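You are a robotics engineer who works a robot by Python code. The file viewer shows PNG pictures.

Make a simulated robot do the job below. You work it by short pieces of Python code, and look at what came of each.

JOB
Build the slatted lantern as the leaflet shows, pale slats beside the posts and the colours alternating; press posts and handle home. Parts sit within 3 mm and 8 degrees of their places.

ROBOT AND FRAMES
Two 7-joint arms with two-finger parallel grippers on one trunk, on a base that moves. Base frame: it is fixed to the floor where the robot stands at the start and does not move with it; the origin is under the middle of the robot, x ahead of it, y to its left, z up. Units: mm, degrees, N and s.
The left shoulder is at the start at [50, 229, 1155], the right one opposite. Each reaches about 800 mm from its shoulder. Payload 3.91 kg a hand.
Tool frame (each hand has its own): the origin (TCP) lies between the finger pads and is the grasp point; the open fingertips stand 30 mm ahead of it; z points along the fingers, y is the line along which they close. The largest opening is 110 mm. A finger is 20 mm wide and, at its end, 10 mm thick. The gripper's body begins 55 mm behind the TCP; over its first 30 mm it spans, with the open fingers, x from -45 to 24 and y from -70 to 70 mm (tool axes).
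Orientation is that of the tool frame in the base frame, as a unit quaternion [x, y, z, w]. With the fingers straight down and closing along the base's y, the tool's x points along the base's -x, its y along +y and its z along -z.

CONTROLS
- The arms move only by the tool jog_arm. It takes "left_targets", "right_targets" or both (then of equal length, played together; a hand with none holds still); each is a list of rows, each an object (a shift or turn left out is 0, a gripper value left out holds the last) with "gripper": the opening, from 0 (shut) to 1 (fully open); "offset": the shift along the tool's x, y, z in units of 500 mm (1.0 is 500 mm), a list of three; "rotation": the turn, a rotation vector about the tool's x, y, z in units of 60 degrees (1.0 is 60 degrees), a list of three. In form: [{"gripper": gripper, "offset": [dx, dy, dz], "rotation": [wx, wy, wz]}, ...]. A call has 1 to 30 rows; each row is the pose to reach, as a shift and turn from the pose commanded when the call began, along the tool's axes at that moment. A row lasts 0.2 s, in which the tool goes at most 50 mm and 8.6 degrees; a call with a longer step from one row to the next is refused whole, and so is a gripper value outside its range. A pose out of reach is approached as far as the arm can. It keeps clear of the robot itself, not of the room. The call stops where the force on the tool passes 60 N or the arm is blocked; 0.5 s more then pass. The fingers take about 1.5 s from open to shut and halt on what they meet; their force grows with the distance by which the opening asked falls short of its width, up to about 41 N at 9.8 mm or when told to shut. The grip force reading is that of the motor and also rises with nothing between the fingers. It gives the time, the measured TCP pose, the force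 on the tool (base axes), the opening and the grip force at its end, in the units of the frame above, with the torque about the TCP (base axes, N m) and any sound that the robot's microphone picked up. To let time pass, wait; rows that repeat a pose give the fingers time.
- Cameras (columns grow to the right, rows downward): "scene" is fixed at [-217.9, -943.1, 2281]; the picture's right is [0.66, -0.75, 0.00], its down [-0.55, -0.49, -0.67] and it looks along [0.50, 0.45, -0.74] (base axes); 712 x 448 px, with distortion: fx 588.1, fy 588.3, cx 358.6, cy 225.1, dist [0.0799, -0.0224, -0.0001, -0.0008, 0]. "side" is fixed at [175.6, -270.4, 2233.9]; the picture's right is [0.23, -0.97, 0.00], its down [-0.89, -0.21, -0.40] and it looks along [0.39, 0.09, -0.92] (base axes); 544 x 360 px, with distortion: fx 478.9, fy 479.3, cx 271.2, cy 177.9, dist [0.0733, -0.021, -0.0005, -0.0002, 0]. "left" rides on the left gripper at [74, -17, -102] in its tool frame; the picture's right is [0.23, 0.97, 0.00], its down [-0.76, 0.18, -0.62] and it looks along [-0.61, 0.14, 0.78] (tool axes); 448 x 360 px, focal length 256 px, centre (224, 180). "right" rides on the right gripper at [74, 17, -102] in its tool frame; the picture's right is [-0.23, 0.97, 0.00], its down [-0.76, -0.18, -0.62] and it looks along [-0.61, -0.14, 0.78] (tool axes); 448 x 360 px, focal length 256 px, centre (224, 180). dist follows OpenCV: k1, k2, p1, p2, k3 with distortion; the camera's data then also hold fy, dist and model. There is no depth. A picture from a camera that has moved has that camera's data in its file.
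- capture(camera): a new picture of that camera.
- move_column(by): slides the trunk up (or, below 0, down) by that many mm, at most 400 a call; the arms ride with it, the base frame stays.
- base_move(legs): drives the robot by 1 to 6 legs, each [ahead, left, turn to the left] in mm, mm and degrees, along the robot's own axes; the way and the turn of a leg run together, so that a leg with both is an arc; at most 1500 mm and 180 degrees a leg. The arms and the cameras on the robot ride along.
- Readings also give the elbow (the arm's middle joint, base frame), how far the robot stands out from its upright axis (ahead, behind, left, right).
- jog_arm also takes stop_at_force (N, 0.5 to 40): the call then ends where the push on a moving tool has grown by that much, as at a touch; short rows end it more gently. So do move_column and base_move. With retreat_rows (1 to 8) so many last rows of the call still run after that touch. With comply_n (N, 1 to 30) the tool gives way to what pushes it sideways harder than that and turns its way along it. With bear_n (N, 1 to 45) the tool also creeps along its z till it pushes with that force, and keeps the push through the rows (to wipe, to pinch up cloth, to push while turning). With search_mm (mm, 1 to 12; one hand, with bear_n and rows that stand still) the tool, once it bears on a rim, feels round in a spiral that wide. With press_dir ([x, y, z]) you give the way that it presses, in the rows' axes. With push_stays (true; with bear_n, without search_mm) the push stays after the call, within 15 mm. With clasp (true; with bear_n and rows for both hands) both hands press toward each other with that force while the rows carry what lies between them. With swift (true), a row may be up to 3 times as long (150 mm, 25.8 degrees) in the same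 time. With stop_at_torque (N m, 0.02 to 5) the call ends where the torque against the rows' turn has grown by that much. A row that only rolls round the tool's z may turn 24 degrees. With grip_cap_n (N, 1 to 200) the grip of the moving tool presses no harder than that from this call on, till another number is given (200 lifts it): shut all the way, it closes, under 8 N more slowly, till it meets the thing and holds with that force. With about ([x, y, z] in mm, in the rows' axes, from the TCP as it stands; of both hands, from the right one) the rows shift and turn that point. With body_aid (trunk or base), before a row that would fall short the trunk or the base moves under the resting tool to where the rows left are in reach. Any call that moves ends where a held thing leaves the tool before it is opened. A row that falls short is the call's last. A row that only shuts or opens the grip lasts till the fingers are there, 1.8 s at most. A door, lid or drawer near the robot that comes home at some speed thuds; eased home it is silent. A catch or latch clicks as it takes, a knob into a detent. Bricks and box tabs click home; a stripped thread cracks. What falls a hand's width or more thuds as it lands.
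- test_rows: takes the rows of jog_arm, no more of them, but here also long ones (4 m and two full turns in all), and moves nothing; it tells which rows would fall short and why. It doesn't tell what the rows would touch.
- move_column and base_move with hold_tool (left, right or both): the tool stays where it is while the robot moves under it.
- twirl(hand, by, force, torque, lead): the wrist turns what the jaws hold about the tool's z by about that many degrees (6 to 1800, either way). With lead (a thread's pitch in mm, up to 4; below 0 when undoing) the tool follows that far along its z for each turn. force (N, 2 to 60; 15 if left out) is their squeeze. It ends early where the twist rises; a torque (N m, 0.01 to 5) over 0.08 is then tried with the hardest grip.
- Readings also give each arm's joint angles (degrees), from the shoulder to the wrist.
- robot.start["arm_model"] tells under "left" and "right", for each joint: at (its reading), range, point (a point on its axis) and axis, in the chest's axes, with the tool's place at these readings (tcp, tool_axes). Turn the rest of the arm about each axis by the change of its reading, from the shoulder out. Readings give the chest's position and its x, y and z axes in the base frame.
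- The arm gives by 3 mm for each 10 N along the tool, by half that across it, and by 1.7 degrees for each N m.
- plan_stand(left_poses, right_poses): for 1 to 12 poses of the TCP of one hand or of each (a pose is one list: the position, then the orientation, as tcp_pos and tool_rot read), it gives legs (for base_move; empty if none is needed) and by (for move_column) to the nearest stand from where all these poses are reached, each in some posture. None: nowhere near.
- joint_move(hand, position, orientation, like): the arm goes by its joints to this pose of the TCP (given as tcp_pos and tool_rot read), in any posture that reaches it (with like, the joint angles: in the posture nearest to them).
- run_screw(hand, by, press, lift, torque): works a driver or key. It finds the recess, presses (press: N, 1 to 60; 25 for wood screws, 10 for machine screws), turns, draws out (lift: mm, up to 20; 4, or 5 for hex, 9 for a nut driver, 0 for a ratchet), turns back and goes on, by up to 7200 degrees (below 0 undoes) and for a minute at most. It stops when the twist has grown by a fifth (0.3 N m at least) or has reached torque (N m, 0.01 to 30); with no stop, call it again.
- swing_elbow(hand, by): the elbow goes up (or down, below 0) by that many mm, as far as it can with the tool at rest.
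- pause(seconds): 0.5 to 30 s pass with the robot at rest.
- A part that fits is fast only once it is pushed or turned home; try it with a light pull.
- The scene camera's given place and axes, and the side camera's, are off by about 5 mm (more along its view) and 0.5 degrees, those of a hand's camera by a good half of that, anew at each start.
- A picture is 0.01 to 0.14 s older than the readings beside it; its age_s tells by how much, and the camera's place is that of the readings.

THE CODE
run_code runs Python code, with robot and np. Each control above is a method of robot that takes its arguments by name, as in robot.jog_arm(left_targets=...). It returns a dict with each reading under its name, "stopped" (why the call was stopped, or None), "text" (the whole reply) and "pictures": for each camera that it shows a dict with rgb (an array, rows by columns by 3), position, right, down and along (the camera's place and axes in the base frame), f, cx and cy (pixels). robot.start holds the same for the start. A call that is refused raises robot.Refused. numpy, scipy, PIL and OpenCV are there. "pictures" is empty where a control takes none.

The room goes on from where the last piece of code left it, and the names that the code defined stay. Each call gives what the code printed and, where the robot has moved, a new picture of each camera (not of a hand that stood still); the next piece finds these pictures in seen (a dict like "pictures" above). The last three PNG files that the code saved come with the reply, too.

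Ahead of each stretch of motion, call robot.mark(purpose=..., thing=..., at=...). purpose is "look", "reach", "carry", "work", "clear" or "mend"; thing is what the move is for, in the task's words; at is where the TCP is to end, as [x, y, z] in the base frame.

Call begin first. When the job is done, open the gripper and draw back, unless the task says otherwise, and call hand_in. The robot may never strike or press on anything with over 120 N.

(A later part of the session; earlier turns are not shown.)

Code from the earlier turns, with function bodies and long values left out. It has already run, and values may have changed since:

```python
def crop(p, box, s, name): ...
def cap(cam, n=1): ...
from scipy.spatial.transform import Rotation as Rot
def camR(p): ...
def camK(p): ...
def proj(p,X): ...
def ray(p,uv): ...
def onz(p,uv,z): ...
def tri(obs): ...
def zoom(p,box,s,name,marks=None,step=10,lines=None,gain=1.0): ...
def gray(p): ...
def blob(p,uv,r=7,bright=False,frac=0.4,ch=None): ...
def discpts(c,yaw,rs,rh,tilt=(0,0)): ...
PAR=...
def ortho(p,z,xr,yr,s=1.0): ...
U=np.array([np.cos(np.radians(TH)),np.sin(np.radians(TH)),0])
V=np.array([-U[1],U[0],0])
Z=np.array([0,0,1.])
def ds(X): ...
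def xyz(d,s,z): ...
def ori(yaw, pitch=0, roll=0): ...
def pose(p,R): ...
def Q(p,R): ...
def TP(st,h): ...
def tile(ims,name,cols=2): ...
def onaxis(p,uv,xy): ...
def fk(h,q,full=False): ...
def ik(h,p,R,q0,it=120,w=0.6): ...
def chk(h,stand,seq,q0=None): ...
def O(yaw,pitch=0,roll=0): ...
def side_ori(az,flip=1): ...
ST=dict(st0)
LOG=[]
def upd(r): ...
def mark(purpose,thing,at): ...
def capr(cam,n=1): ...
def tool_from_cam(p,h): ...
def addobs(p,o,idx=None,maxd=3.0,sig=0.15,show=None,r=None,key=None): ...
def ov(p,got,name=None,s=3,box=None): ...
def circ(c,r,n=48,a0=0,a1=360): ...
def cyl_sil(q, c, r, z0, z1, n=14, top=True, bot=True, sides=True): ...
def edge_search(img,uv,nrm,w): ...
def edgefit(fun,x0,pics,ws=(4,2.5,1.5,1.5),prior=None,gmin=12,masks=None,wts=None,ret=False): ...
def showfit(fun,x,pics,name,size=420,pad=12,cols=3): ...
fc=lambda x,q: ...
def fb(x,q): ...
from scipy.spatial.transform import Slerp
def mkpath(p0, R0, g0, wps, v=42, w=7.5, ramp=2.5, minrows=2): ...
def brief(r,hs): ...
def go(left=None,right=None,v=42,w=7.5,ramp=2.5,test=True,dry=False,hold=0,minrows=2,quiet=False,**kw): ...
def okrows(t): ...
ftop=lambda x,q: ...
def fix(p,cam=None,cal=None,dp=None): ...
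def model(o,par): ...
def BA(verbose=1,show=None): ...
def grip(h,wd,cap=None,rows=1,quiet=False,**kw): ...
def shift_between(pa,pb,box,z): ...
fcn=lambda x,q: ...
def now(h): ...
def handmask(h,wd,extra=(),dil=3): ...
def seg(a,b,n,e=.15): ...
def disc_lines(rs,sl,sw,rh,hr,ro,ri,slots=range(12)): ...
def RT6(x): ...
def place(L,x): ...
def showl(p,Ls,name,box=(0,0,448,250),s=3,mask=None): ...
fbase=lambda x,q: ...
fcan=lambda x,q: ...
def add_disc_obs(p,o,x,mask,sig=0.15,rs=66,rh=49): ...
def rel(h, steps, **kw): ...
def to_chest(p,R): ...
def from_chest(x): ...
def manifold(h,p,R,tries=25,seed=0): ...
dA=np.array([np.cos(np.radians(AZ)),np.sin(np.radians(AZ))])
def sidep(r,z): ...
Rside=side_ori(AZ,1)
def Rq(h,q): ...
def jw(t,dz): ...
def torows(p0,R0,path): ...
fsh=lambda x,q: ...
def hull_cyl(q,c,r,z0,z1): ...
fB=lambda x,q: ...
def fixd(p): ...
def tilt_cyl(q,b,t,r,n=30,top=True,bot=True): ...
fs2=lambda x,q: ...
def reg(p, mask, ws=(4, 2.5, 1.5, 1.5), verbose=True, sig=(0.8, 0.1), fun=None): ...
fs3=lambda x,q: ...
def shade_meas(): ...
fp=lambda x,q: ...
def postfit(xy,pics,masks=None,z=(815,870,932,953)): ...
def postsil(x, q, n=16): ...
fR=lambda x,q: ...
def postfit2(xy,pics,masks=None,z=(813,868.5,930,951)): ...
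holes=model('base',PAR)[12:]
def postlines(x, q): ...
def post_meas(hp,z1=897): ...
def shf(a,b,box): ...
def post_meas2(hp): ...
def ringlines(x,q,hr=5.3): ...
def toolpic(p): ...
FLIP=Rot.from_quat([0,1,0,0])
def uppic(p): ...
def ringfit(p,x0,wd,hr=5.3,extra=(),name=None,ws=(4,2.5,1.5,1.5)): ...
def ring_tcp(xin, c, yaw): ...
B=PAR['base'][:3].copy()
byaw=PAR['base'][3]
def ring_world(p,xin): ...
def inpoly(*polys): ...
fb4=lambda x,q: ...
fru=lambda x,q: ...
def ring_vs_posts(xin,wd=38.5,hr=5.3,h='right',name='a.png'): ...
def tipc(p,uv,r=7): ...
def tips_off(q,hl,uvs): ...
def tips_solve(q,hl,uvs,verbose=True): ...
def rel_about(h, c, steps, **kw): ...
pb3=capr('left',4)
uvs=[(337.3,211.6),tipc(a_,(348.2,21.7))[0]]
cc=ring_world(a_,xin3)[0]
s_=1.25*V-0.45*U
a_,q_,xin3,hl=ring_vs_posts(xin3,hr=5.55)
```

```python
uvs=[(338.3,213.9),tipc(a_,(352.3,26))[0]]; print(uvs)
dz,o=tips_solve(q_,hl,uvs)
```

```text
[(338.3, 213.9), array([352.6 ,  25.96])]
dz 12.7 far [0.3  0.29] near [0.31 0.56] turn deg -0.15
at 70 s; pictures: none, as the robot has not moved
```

```python
s_=0.3*U-0.1*V
r=rel('right',[(s_+[0,0,-0.3],),(s_+[0,0,-5.5],)],v=1.5,ramp=1,stop_at_force=2.5)
a_,q_,xin3,hl=ring_vs_posts(xin3,hr=5.55)
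pb3=capr('left',4); zoom(pb3,(170,20,290,180),7,'b.png',gain=1.3)
```

```text
t=71.3 right dsz [569.17 -40.36 970.83] ypr [-89.38   0.03   0.57] F [1.0, 0.7, -0.9] T [0.01, 0.02, -0.02] w 38.5 gf 40.0 q [85.7, 14.2, -85.0, 102.3, -93.7, 94.6, -2.9] elbow [ 530. -336. 1135.]
["right joints allow a turn about the tool's z of: [180.0, -160.0]"]
fit [-0.1, 56.9, -24.25, -0.63, -0.29, -0.15] +- [0.05, 0.05, 0.09, 0.06, 0.08, 0.11] n [131] med 0.21
at 71 s; pictures: scene, right, side, a.png, b.png
```

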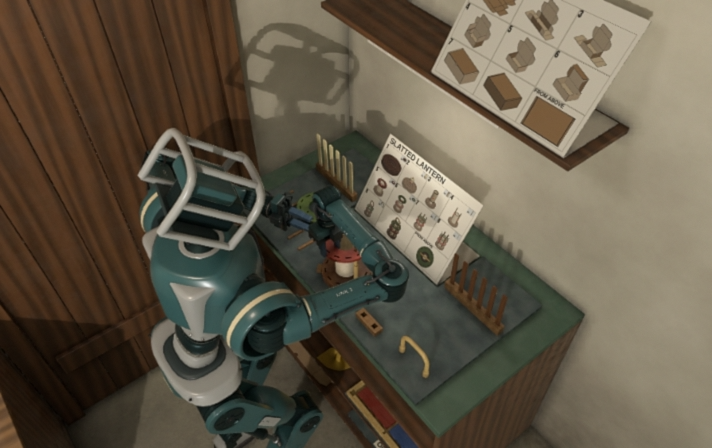

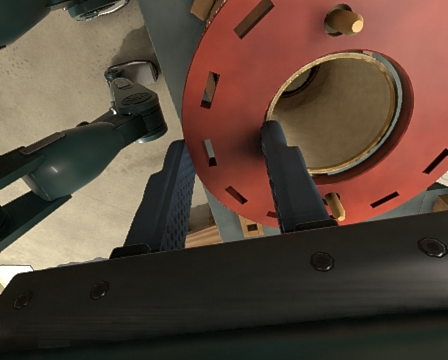

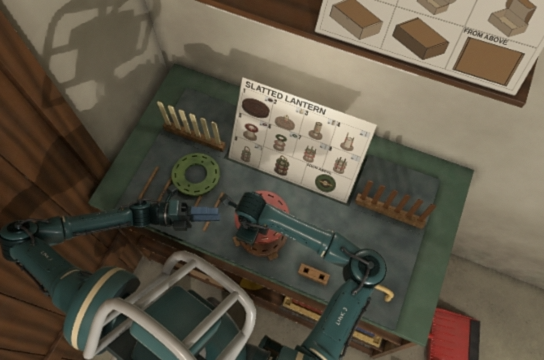

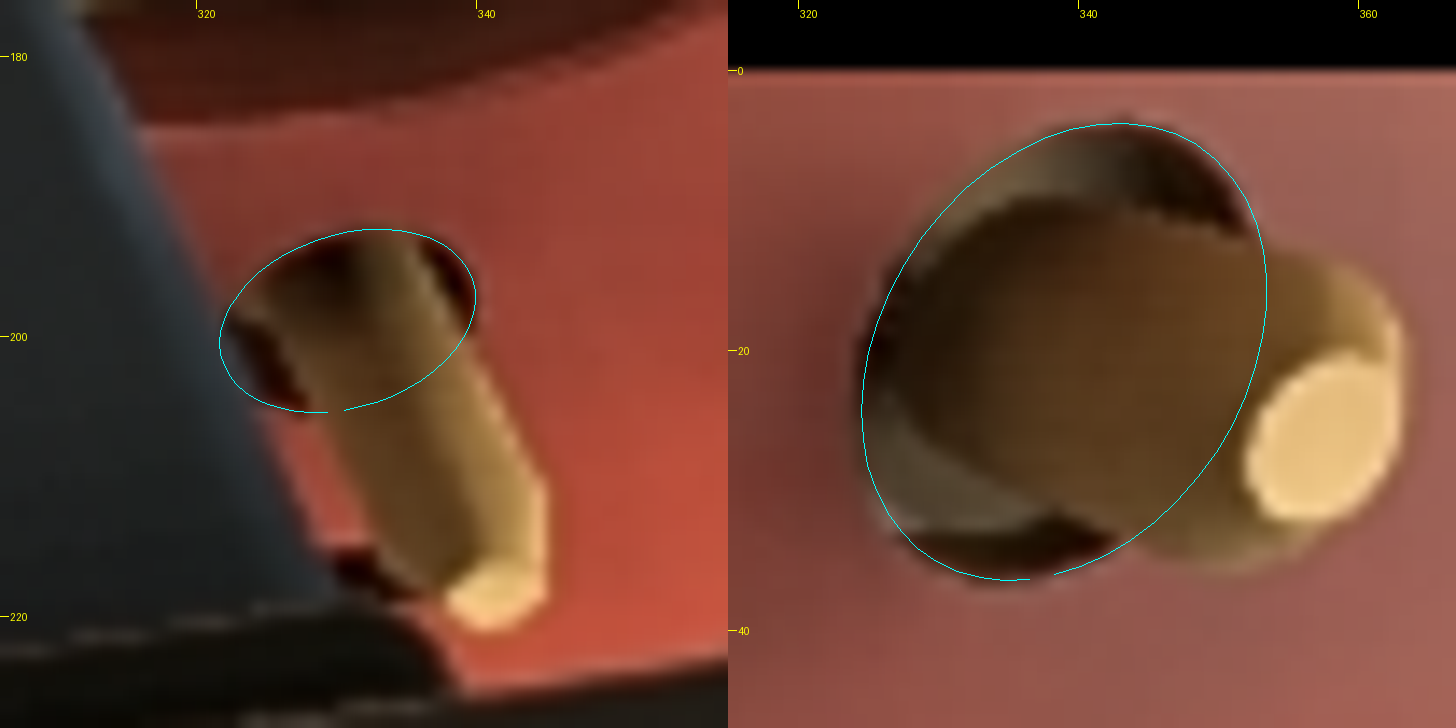

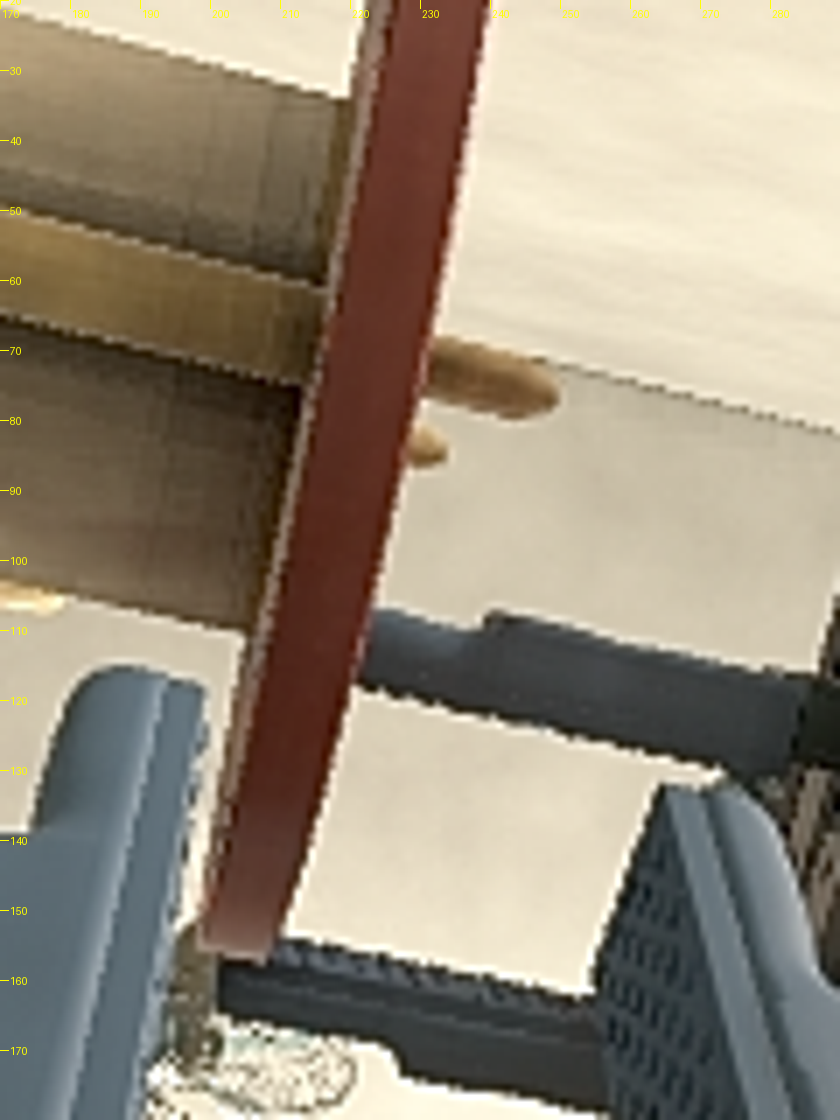

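```python
ql=fix(pb3); cR=ring_world(a_,xin3); print(ds(cR[0]),cR[1:])
def fside(x,q):
    o=np.array(q['position'])-x[:3]; az=np.degrees(np.arctan2(o[1],o[0]))
    return place([circ([0,0,0],77.5,30,az-62,az+62),circ([0,0,-x[5]],77.5,30,az-62,az+62),circ([0,0,-x[5]],77.5,30,az+100,az+260)],[x[0],x[1],x[2],0,x[3],x[4]])
xl=edgefit(fside,[cR[0][0]+1,cR[0][1]-1,cR[0][2]+1.5,0,0,9.6],[ql],masks=[handmask('left',36)],ws=(3,2,1.2,1.2),prior=([cR[0][0]+1,cR[0][1]-1,0,0,0,9.6],[1,1,1e4,1,1,.3]))
tl_,Rl_=tool_from_cam(pb3,'left'); print('mid-plane - left tcp z',xl[2]-xl[5]/2-tl_[2], 'tool axes',Rl_.as_matrix().T.round(4).tolist())
showl(ql,fside(xl,ql),'a.png',box=(170,0,290,180),s=6)
dAv=dA[0]*U+dA[1]*V; tgt=np.r_[xl[:2],xl[2]-xl[5]/2]-91*dAv; print(ds(tgt-tl_))
p,R=now('left'); go(left=[(p+(tgt-tl_)*[.3,.3,1],Rside,30,10),(p+tgt-tl_,Rside,30),(p+tgt-tl_+[0,0,-58],)],dry=True)
```

```text
[626.56 -40.26 945.77] (np.float64(-99.6401994131499), array([-0.28,  0.08]))
fit [611.85, -145.82, 949.65, -1.06, 0.25, 10.8] +- [0.93, 1.01, 0.17, 0.1, 0.12, 0.14] n [42] med 0.16
mid-plane - left tcp z -7.149306672034527 tool axes [[0.9757, 0.2191, -0.0062], [0.0042, 0.0095, 0.9999], [0.2191, -0.9757, 0.0083]]
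[ 21.99 -59.19  -7.15]
6 rows; every row is in reach
at 71 s; pictures: scene, side, a.png
```

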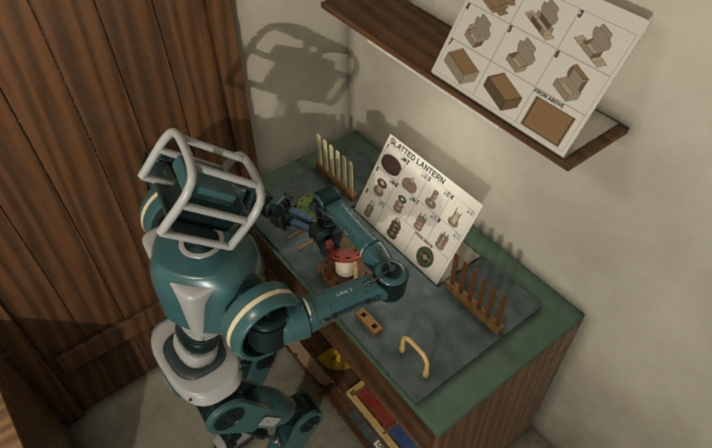

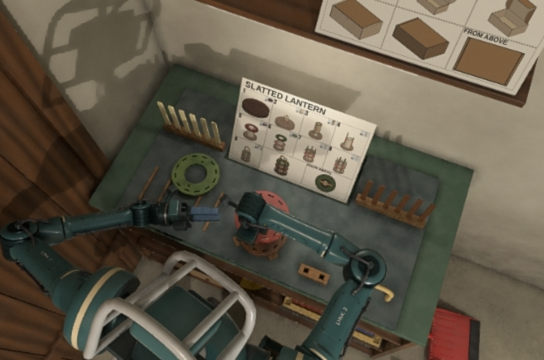

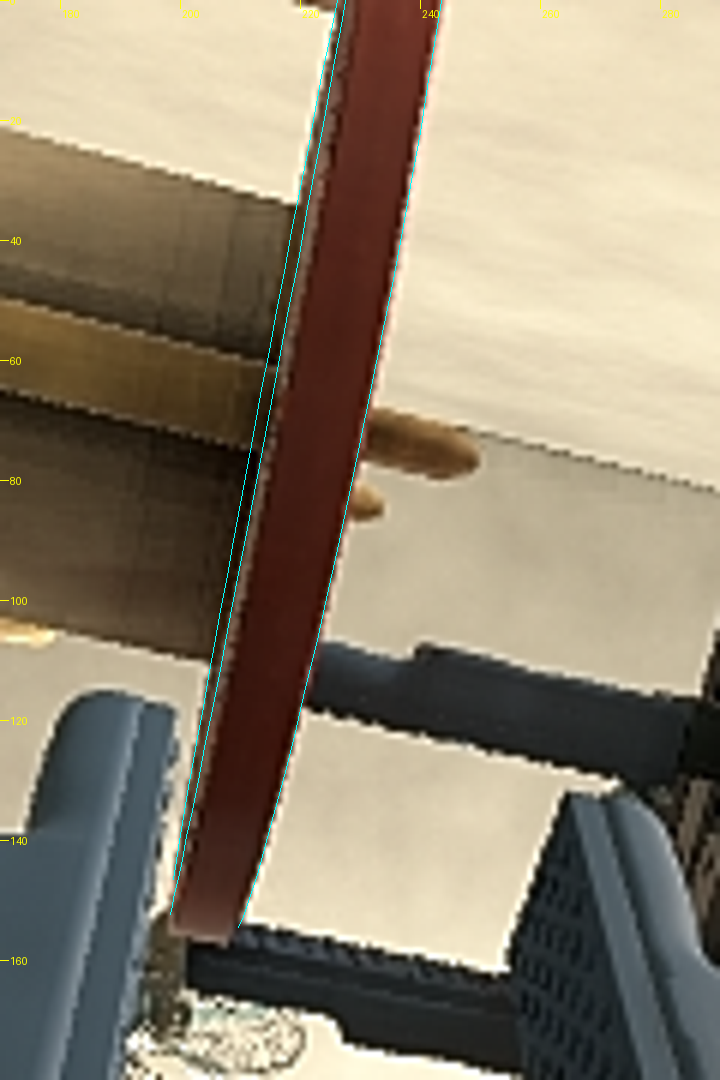

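```python
mv=tgt-tl_; mv[2]=-8.0; mv=mv-dAv*2
mark('reach','red ring',p+mv)
r=go(left=[(p+mv*[.35,.35,1],Rside,30,10),(p+mv,Rside,30)],v=20)
pb4=capr('left',4); qt=toolpic(pb4)
Ls=[np.array([[x_,y_,z_] for x_ in np.linspace(-40,50,10)]) for y_,z_ in((4.75,13.5),(-4.75,13.5))]
def rim_tool(x,q): # ring rim in the left tool frame: centre z, y of mid-plane, thickness
    a=np.radians(np.linspace(5,75,24)); return [np.c_[77.5*np.sin(a)+x[3],x[1]+sg*x[2]/2+x[4]*77.5*np.sin(a),x[0]-77.5*np.cos(a)] for sg in(-1,1)]
xm=edgefit(rim_tool,[91,0,9.5,0,0],[qt],masks=[handmask('left',30)],ws=(4,2,1.2,1.2),prior=([91,0,9.5,0,0],[2,1e3,1,2,.006]))
showl(qt,rim_tool(xm,qt),'a.png',box=(160,0,310,200),s=5)
```

```text
t=73.1 left dsz [591.98  45.44 942.37] ypr [-157.77    0.12   89.91] F [0.5, -0.6, -0.3] T [0.03, 0.03, -0.02] w 30.1 gf 0.2 q [36.2, 61.3, -69.4, 114.5, 9.9, 20.7, -45.9] elbow [ 335.  439. 1029.]
["left joints allow a turn about the tool's z of: [190.0, -260.0]"]
fit [90.12, -0.91, 9.56, -0.97, 0.0] +- [2.55, 0.39, 0.21, 1.6, 0.0] n [37] med 0.16
at 73 s; pictures: scene, left, side, a.png
```

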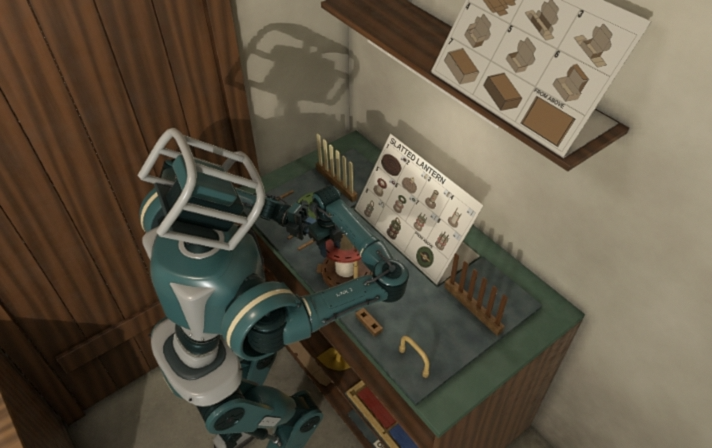

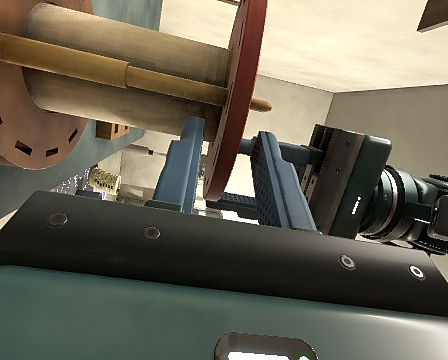

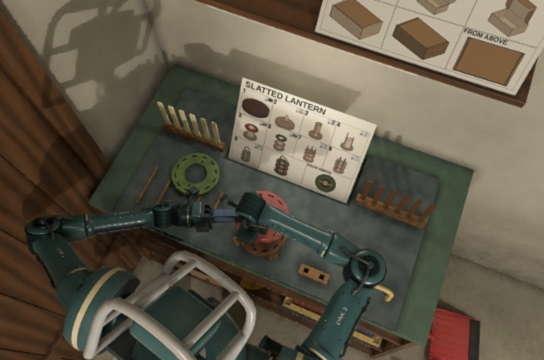

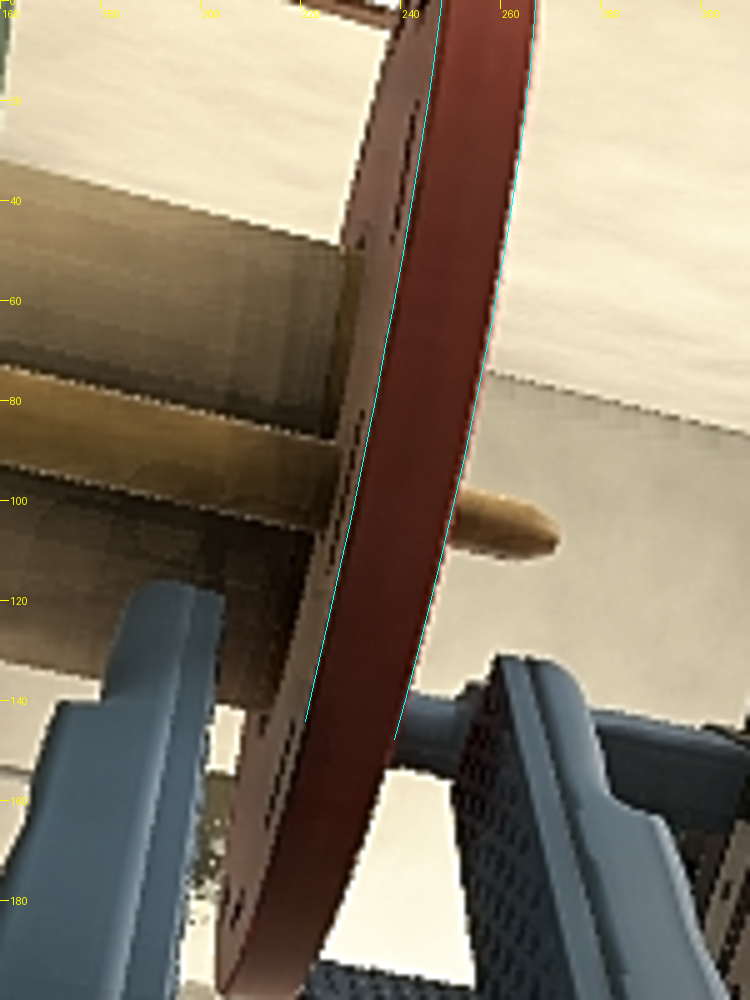

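```python
r=grip('left',0,30)
print('right force',r['right_contact_force'])
assert 7<ST['left_gripper_width']<11
p,R=now('right')
park=xyz(520,-270,1060)
mark('clear','red ring',park)
grip('right',47,quiet=True)
wr=[(p+[0,0,50],None,47,14),(p+[0,0,70]-90*V-15*U,O(-60),40,50),(park,O(10),30)]
go(right=wr,dry=True)
r=go(right=wr)
print(r['left_contact_force'],r['left_wrist_torque'],r['left_gripper_width'])
pb5=capr('left',3); zoom(pb5,(0,0,330,200),4,'a.png')
```

```text
t=74.6 left dsz [592.4   44.93 941.35] ypr [-157.71   -0.03   90.01] F [-0.7, -0.2, 0.8] T [-0.03, -0.01, -0.03] w 9.7 gf 25.0 q [36.2, 61.2, -69.4, 114.3, 9.9, 20.8, -45.9] elbow [ 333.  439. 1029.]
["left joints allow a turn about the tool's z of: [190.0, -260.0]"]
right force [0.5, -1.0, -0.2]
17 rows; every row is in reach
t=79.1 right dsz [ 518.38 -268.28 1058.46] ypr [9.91 0.01 0.19] F [-1.2, -0.2, 0.5] T [0.0, -0.02, -0.01] w 29.7 gf 0.1 q [89.5, 58.4, -70.0, 128.2, -77.6, 105.3, -118.6] elbow [ 407. -537. 1166.]
["right joints allow a turn about the tool's z of: [290.0, -50.0]"]
[-0.8, -0.3, -0.9] [0.06, -0.02, 0.0] 9.6
at 79 s; pictures: scene, right, left, side, a.png
```

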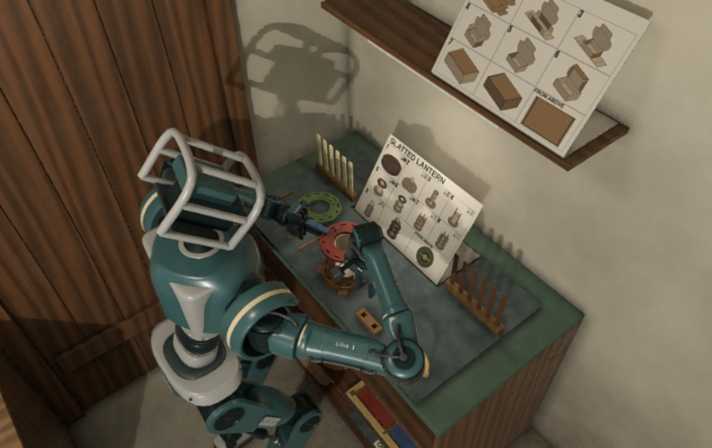

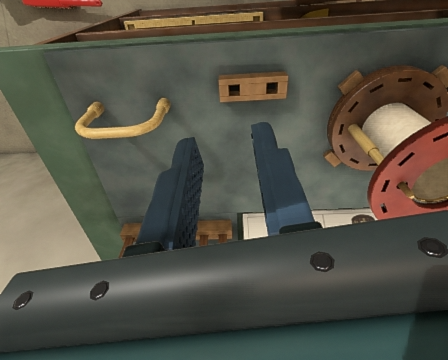

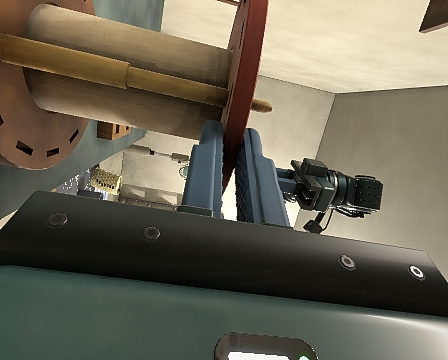

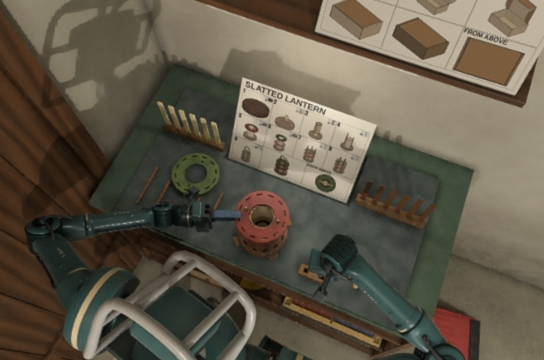

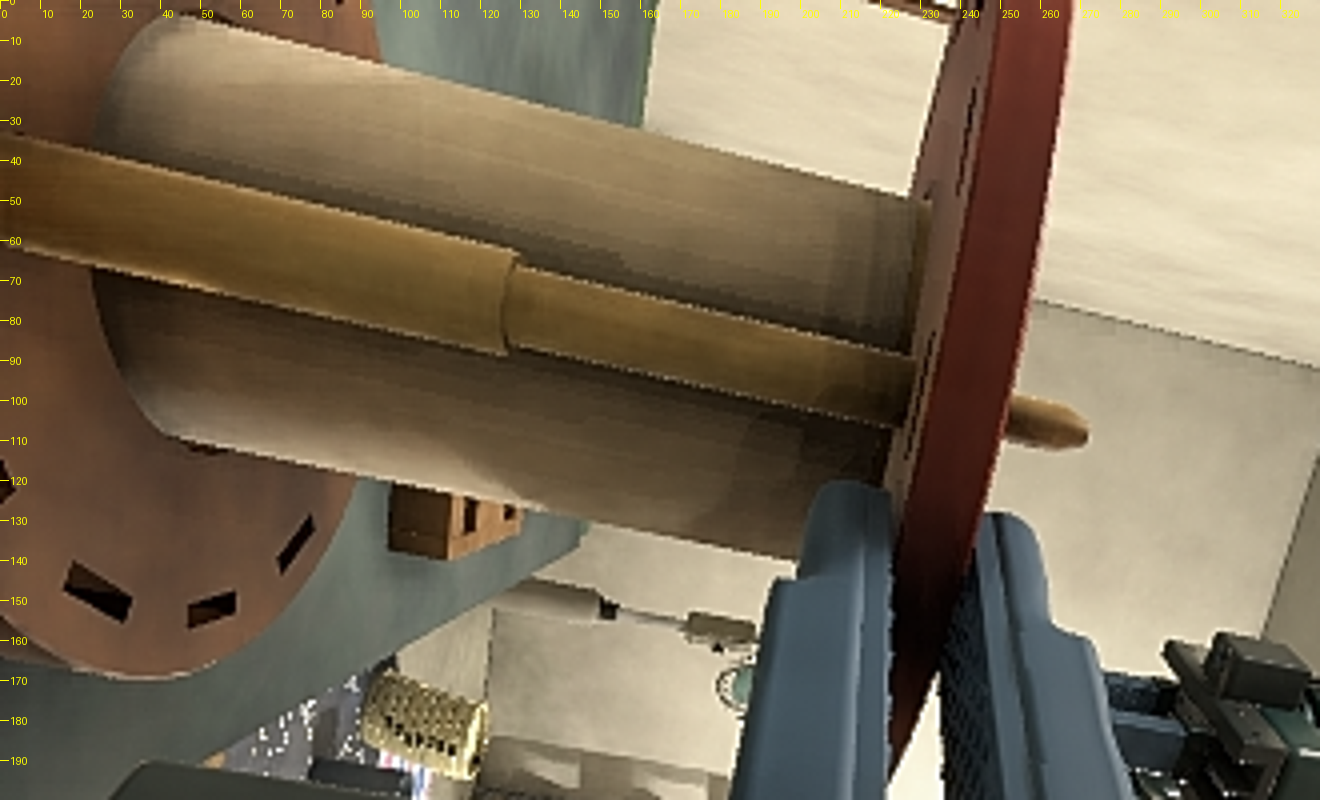

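```python
p,R=now('left'); mark('carry','red ring',p+[0,0,-55.5])
r=rel('left',[([0,0,-59],)],v=6,ramp=1,stop_at_force=4)
pb6=capr('left',3); pr6=capr('right',3); zoom(pb6,(60,0,330,200),4,'a.png'); zoom(pr6,(310,50,448,220),6,'b.png')
```

```text
t=82.1 left dsz [591.96  44.76 885.47] ypr [-157.95    0.19   90.16] F [1.3, 0.7, 3.3] T [-0.05, -0.05, 0.13] w 9.6 gf 24.9 q [30.2, 56.0, -69.0, 105.3, 8.0, 26.6, -50.6] elbow [ 331.  426. 1002.]
["left joints allow a turn about the tool's z of: [180.0, -260.0]"]
at 82 s; pictures: scene, left, side, a.png, b.png
```

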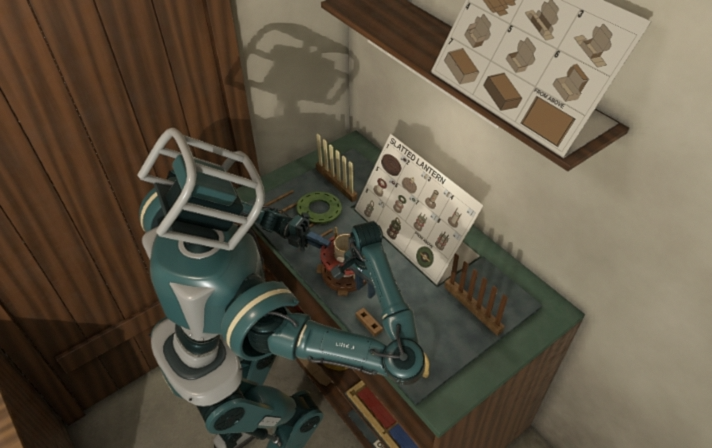

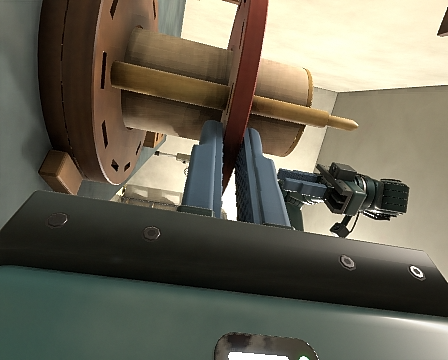

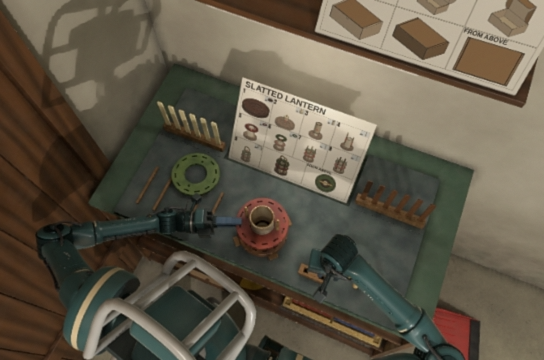

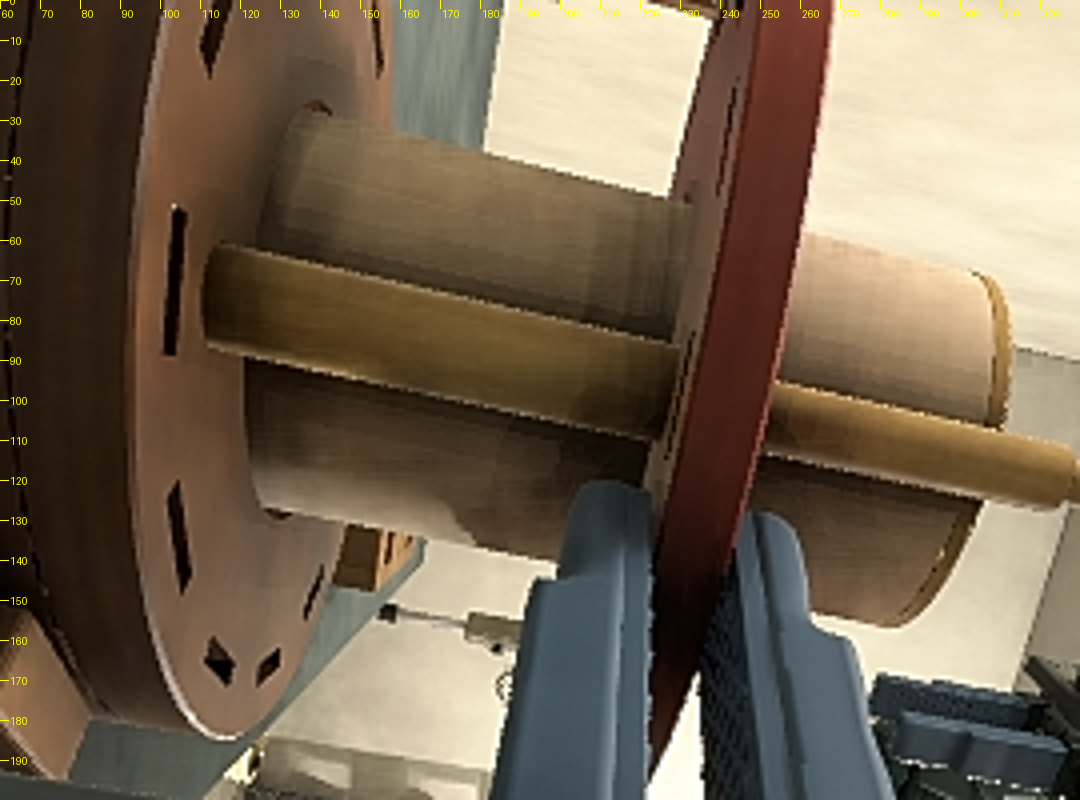

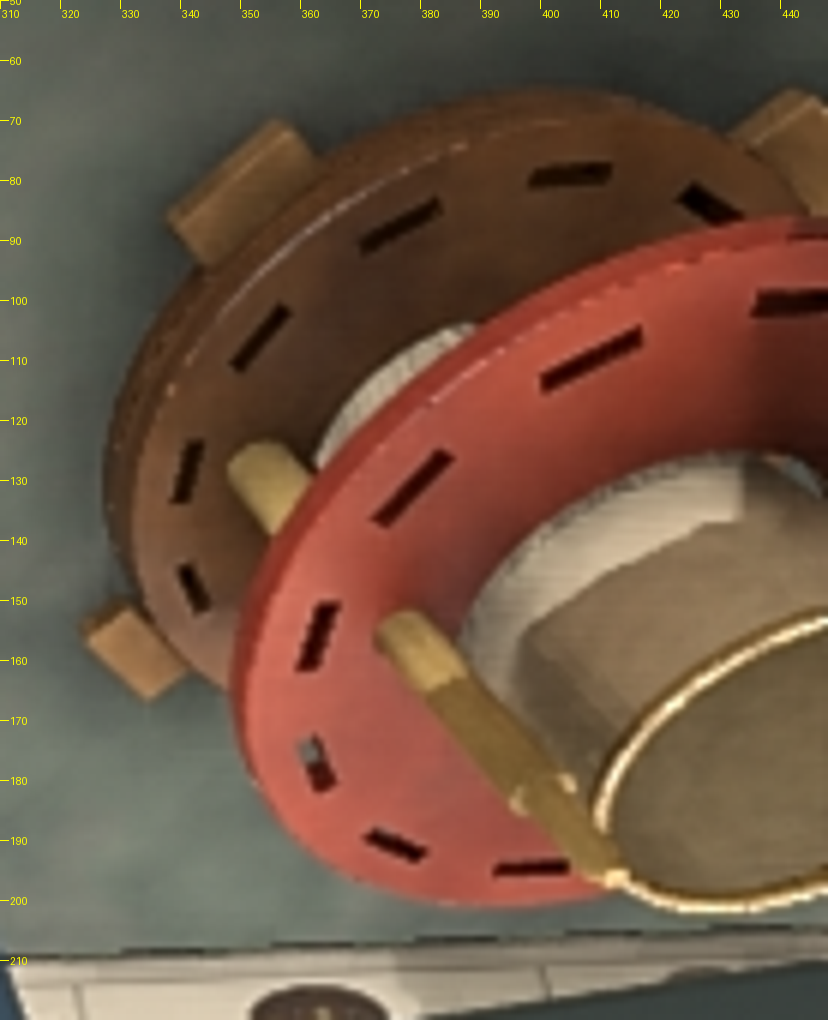

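```python
BA(0); gp=PAR['grn']; print(gp,ds(gp[:3]))
def plane6(gp):
    n=np.array([-gp[4],-gp[5],1.]); n/=np.linalg.norm(n); rv=np.degrees(np.cross(Z,n)); return np.array([*gp[:4],rv[0],rv[1]])
xg=plane6(gp)
def grasp_ring(xg,dz,flip=180,side=-1):
    t,Rr=RT6(xg); return t+Rr.apply([0,side*56.8,dz]), Rr*Rot.from_euler('z',flip,degrees=True)*FLIP
r=rel('left',[([0,0,2.6],)],v=2,ramp=1,quiet=True)
p,R=now('left'); mark('clear','red ring',p-40*dAv)
grip('left',24,quiet=True)
pgp,Rgp=grasp_ring(xg,66)
mark('reach','green ring',pgp)
mid=Slerp([0,1],Rot.concatenate([R,Rgp]))(0.75)
wl=[(p-42*dAv,None,24,12),(xyz(680,165,925),mid,54,40),(grasp_ring(xg,82)[0],Rgp,54,8),(pgp,Rgp,54)]
r=go(left=wl)
pgr=capr('left',4); q=fix(pgr); mg_=handmask('left',54); tpc,_=tool_from_cam(pgr,'left')
fG=lambda x,q: place(disc_lines(66,16.8,4.6,49,x[6],77.5,x[7]),x)
xg2=edgefit(fG,[*xg,3.8,37.4],[q],masks=[mg_],ws=(4,2.5,1.5,1.5)); print(xg)
showl(q,fG(xg2,q),'a.png',mask=mg_)
```

```text
[749.87 115.27 809.06  -9.06  -0.09   0.02] [719.94 239.34 809.06]
t=88.0 left dsz [727.22 181.93 873.87] ypr [-179.6    -5.34   -0.47] F [-0.4, 0.0, -0.9] T [-0.03, 0.0, 0.03] w 53.7 gf 0.1 q [98.2, 29.9, -124.2, 70.1, -68.8, 69.4, 33.2] elbow [ 508.  316. 1185.]
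["left joints allow a turn about the tool's z of: [200.0, -140.0]"]
fit [750.4, 116.24, 809.07, -9.17, 0.73, 4.61, 3.88, 37.46] +- [0.05, 0.04, 0.09, 0.04, 0.08, 0.09, 0.05, 0.08] n [202] med 0.14
[749.87 115.27 809.06  -9.06   1.08   5.02]
at 88 s; pictures: scene, left, side, a.png
```

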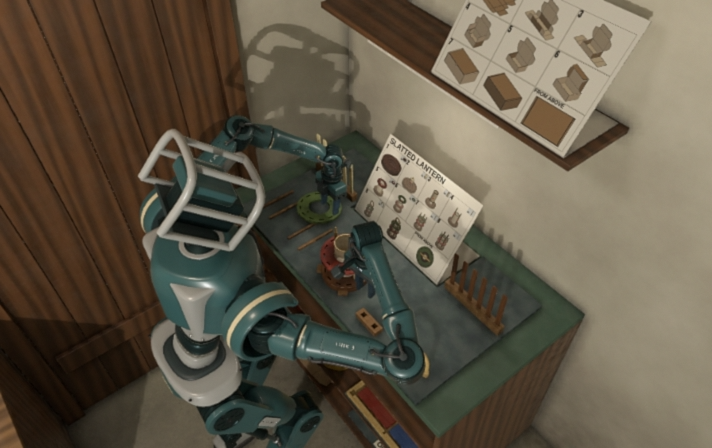

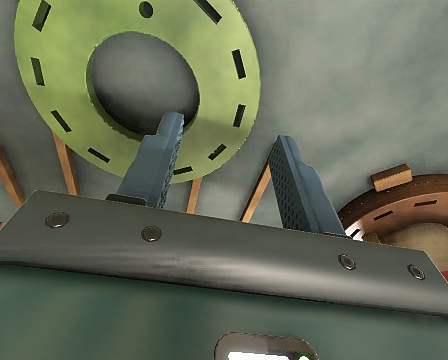

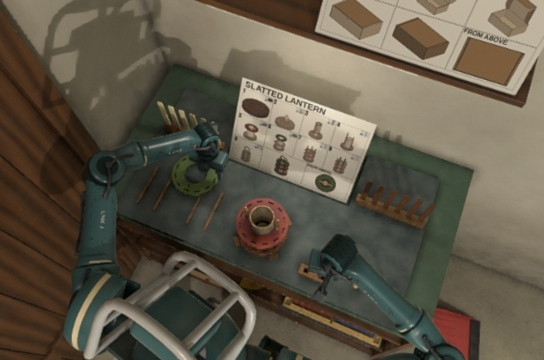

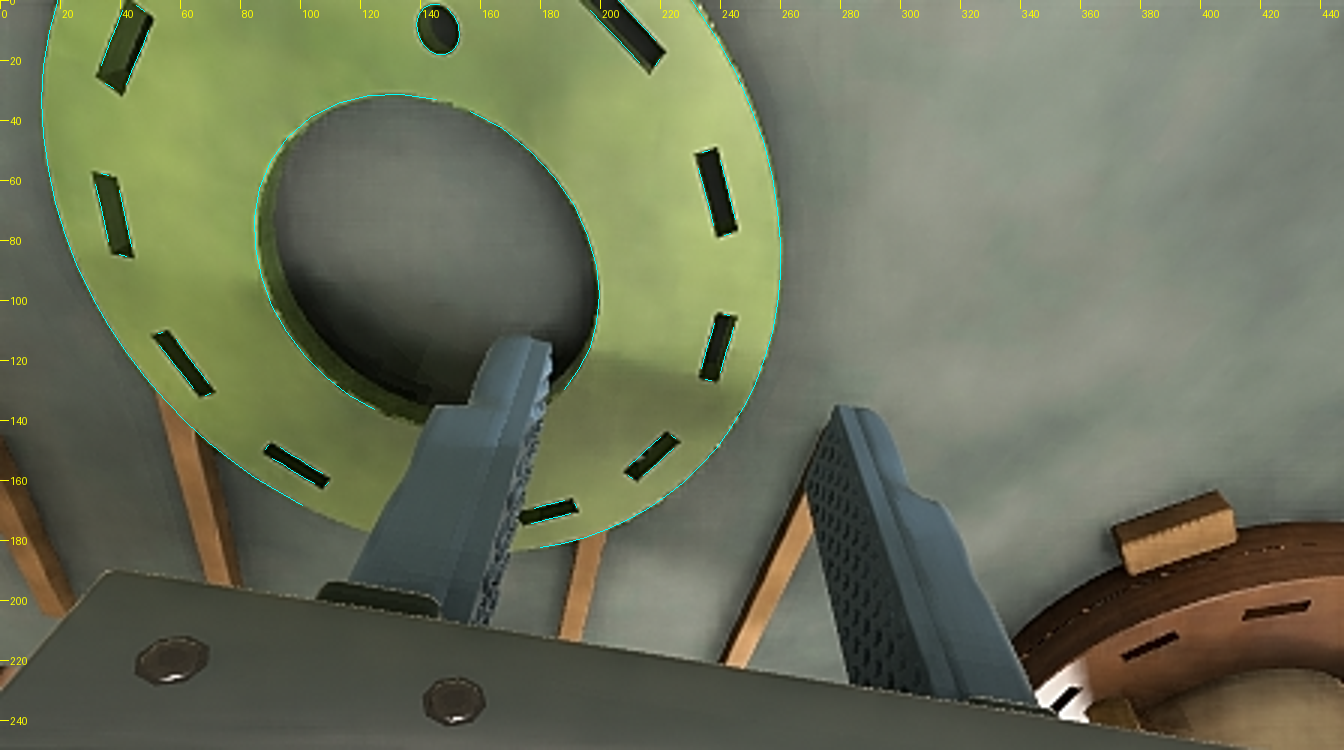

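```python
add_disc_obs(pgr,'grn',xg2,mg_,0.3)
s4=capr('side',4); c4=capr('scene',4)
def toolbox_lines(q,t,R,xs=(74,100,110),y=-17):
    return [proj(q,t+R.apply([[x_,y,-140],[x_,y,-70]])) for x_ in xs]
tL,RL=now('left'); tR_,RR_=now('right')
q5=fix(pb6)
tile([zoom(s4,(170,100,250,180),8,None,lines=toolbox_lines(fix(s4),tL,RL),gain=1.5),zoom(c4,(300,125,380,205),8,None,lines=toolbox_lines(fix(c4),tL,RL),gain=1.5),
      zoom(pb6,(300,165,380,245),8,None,lines=toolbox_lines(q5,tR_,RR_,y=17),gain=1.5),zoom(s4,(290,235,370,315),8,None,lines=toolbox_lines(fix(s4),tR_,RR_,y=17),gain=1.5)],'a.png')
```

```text
at 88 s; pictures: a.png
```

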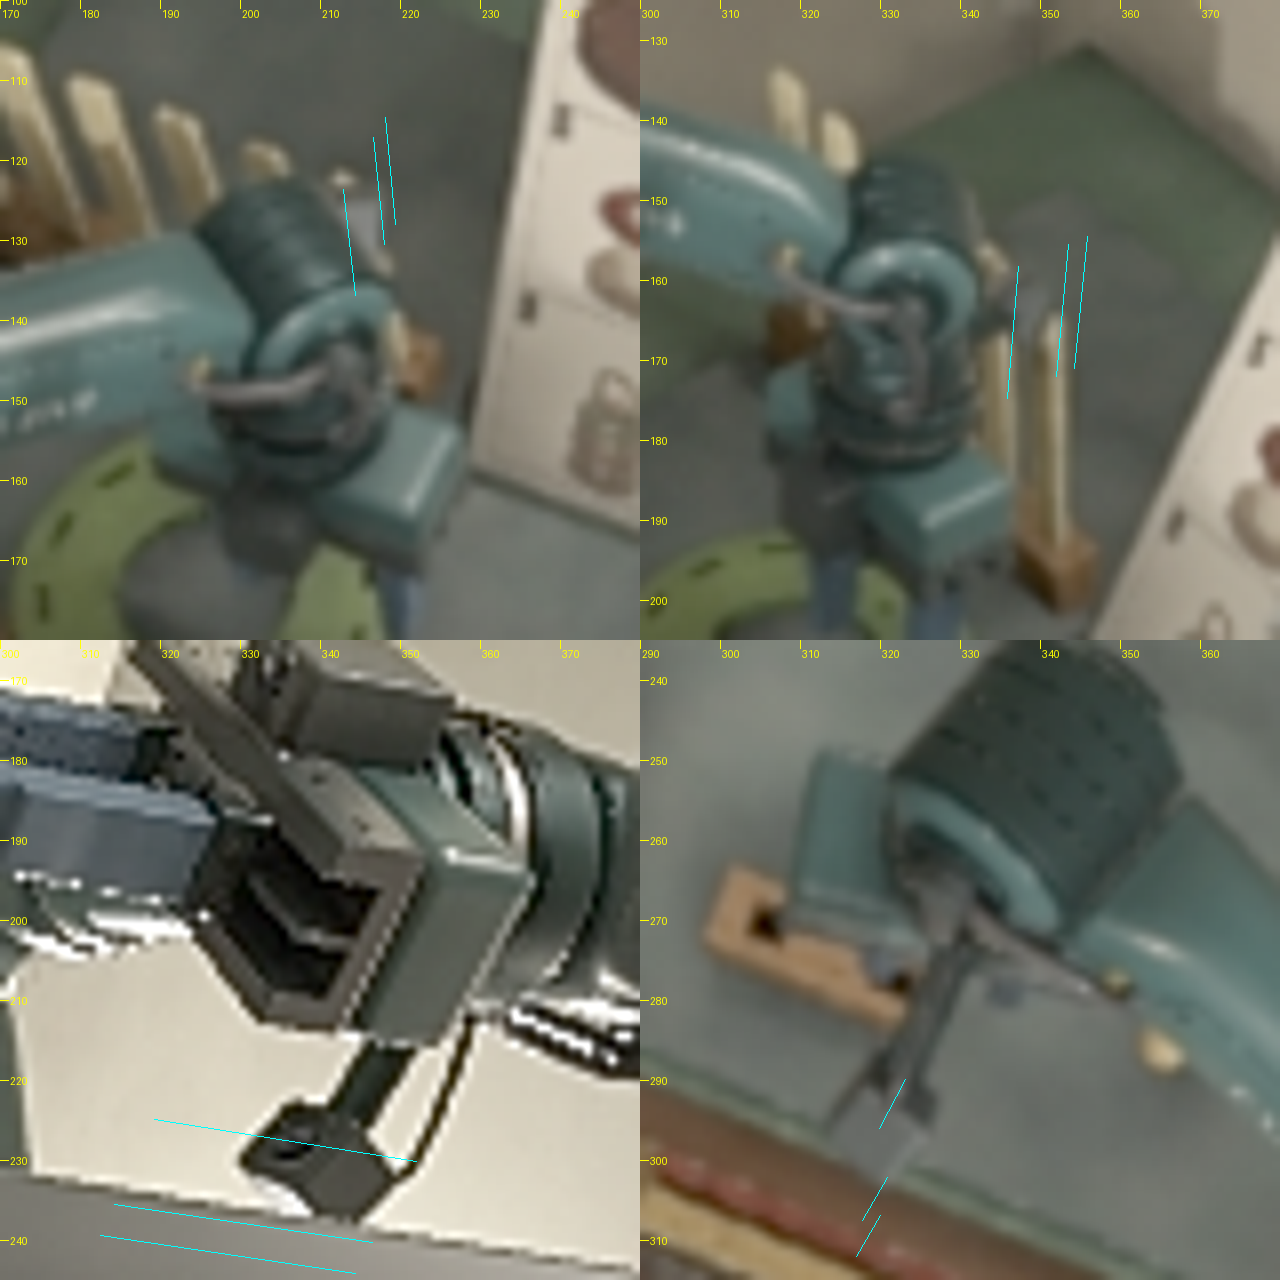

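```python
p,R=now('left'); off=p-tpc
pg_,Rg_=grasp_ring(xg2[:6],21.5); 
mark('reach','green ring',pg_)
r=go(left=[(grasp_ring(xg2[:6],50)[0]+off,Rg_,54),(pg_+off,Rg_,54)],v=14,ramp=1.5)
r=grip('left',0,200)
assert 36<ST['left_gripper_width']<44
pgr2=capr('left',4); xig=ringfit(pgr2,[0,-56.8,-21.5,0,0,0],38.5,hr=3.9,name='a.png')
```

```text
t=89.5 left dsz [722.05 183.4  829.52] ypr [-179.64   -4.88   -0.09] F [0.4, 0.2, 0.0] T [-0.01, -0.02, 0.0] w 53.7 gf 0.0 q [93.3, 29.4, -124.8, 68.9, -70.7, 64.7, 33.3] elbow [ 512.  316. 1162.]
["left joints allow a turn about the tool's z of: [200.0, -140.0]"]
t=90.2 left dsz [721.35 182.57 828.88] ypr [-179.73   -4.66    0.23] F [-0.4, -0.9, -0.1] T [-0.06, -0.01, 0.01] w 38.8 gf 41.0 q [93.4, 29.8, -124.8, 69.4, -71.0, 64.2, 33.4] elbow [ 507.  322. 1163.]
["left joints allow a turn about the tool's z of: [200.0, -140.0]"]
fit [0.05, -56.62, -20.97, 0.97, -0.12, 0.04] +- [0.04, 0.04, 0.09, 0.05, 0.08, 0.14] n [117] med 0.16
at 90 s; pictures: scene, left, side, a.png
```

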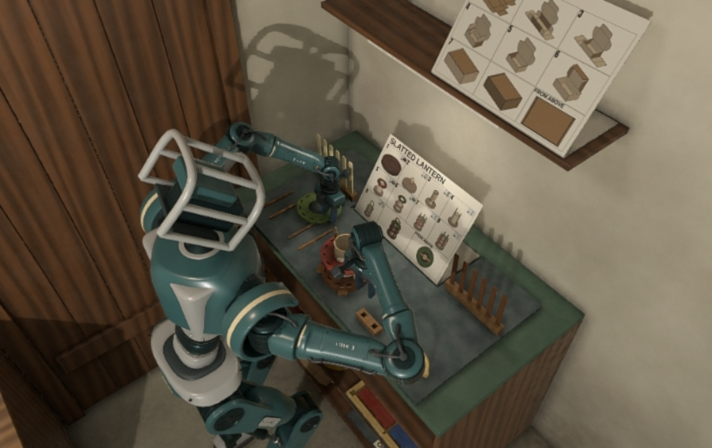

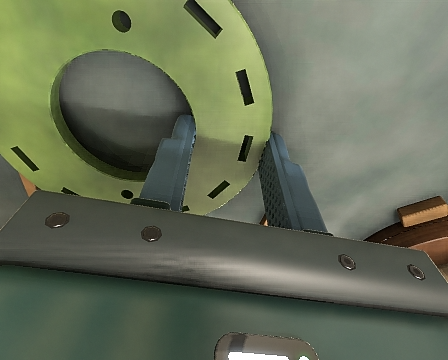

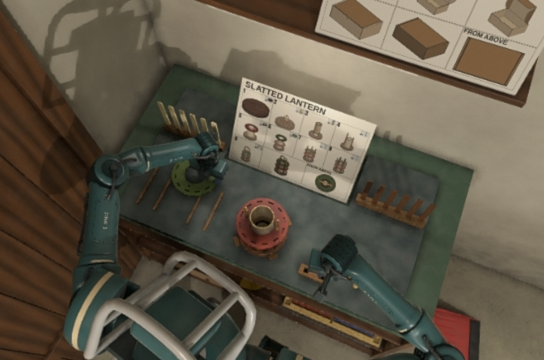

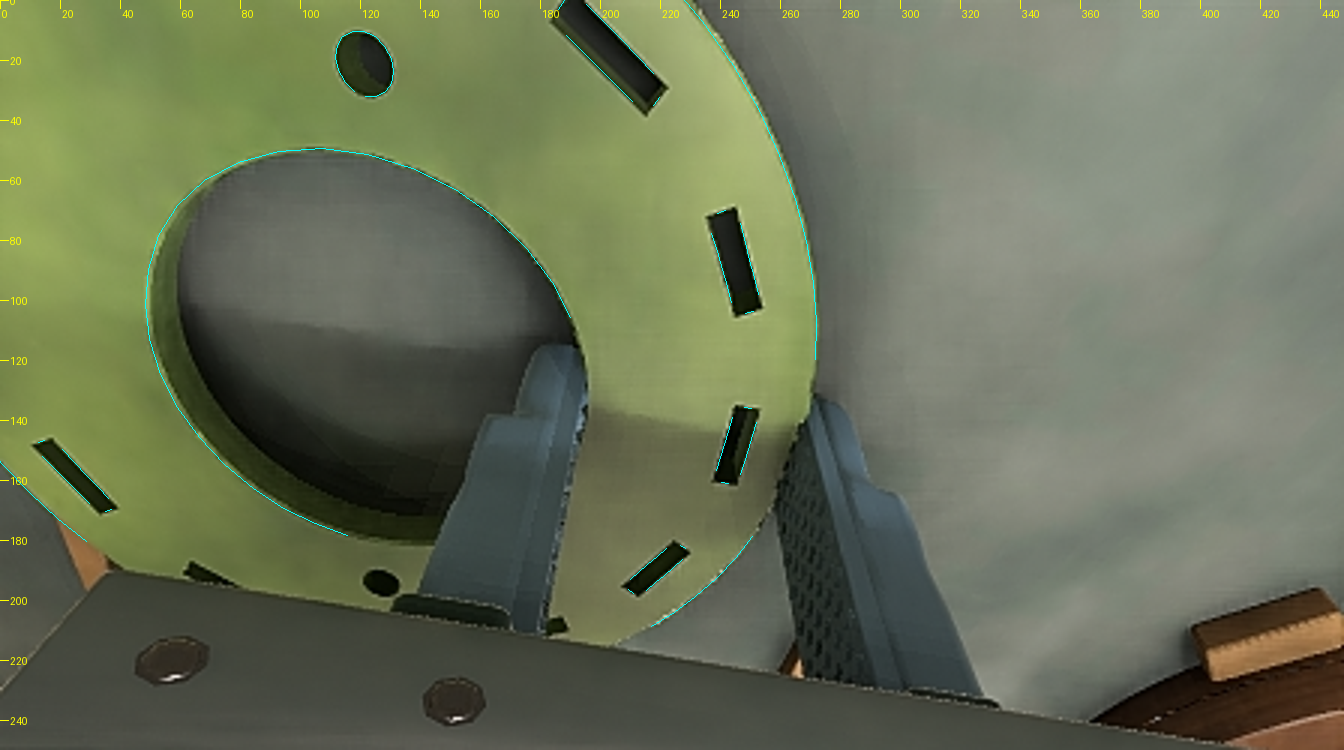

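```python
qr=fix(pr6); mk6=handmask('right',30,[hull_cyl(qr,B,79,879,893),hull_cyl(qr,B,36,817,940),hull_cyl(qr,holes[1],8.5,817,966)])
xb6=edgefit(fb4,[B[0],B[1]-1,B[2],byaw],[qr],masks=[mk6],ws=(3,2,1.5,1.5),prior=([*B,byaw],[3,3,1,.5])); print(ds(xb6[:3]))
Bc=xyz(626.8,-39.0,0)
c0,y0,_=ring_world(pgr2,xig); print(y0)
p,R=now('left')
wp=[(p+[0,0,28]-14*U,None,None,10)]
for f_,zz,dy,bk in ((0.03,900,-15,28),(0.2,985,-42,25),(0.6,1003,-70,8),(1.0,1003,-90,0)):
    c=c0+(Bc-c0)*f_-bk*U; c[2]=zz; wp.append(ring_tcp(xig,c,y0+dy*(y0-byaw)/90)+(None,40 if f_<1 else 10))
wp.append(ring_tcp(xig,[Bc[0],Bc[1],979],byaw))
mark('carry','green ring',ring_tcp(xig,[Bc[0],Bc[1],953],byaw)[0])
r=go(left=wp,v=36,w=7)
pa_=capr('left',4); pb_=capr('right',4)
xig2=ringfit(pa_,xig,38.5,hr=3.9,name='a.png'); zoom(pb_,(310,50,448,220),6,'b.png')
c,yw,tl=ring_world(pa_,xig2); print('ring',ds(c),yw,tl)
```

```text
fit [609.23, -142.66, 816.15, 80.33] +- [0.3, 0.28, 0.59, 0.12] n [108] med 0.19
[624.53 -38.52 816.15]
171.61646801804744
t=94.2 left dsz [571.39 -39.96 999.42] ypr [89.35  0.03  0.41] F [0.3, 0.2, -0.3] T [-0.02, 0.08, 0.03] w 38.8 gf 41.3 q [111.6, 16.2, -107.9, 104.1, -71.6, 74.5, -8.6] elbow [ 516.  247. 1264.]
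["left joints allow a turn about the tool's z of: [160.0, -210.0]"]
fit [0.05, -56.67, -20.9, 0.91, -0.18, 0.16] +- [0.06, 0.05, 0.11, 0.06, 0.08, 0.15] n [126] med 0.26
ring [628.14 -40.71 978.44] 80.61105016315777 [0.23 0.22]
at 94 s; pictures: scene, left, side, a.png, b.png
```

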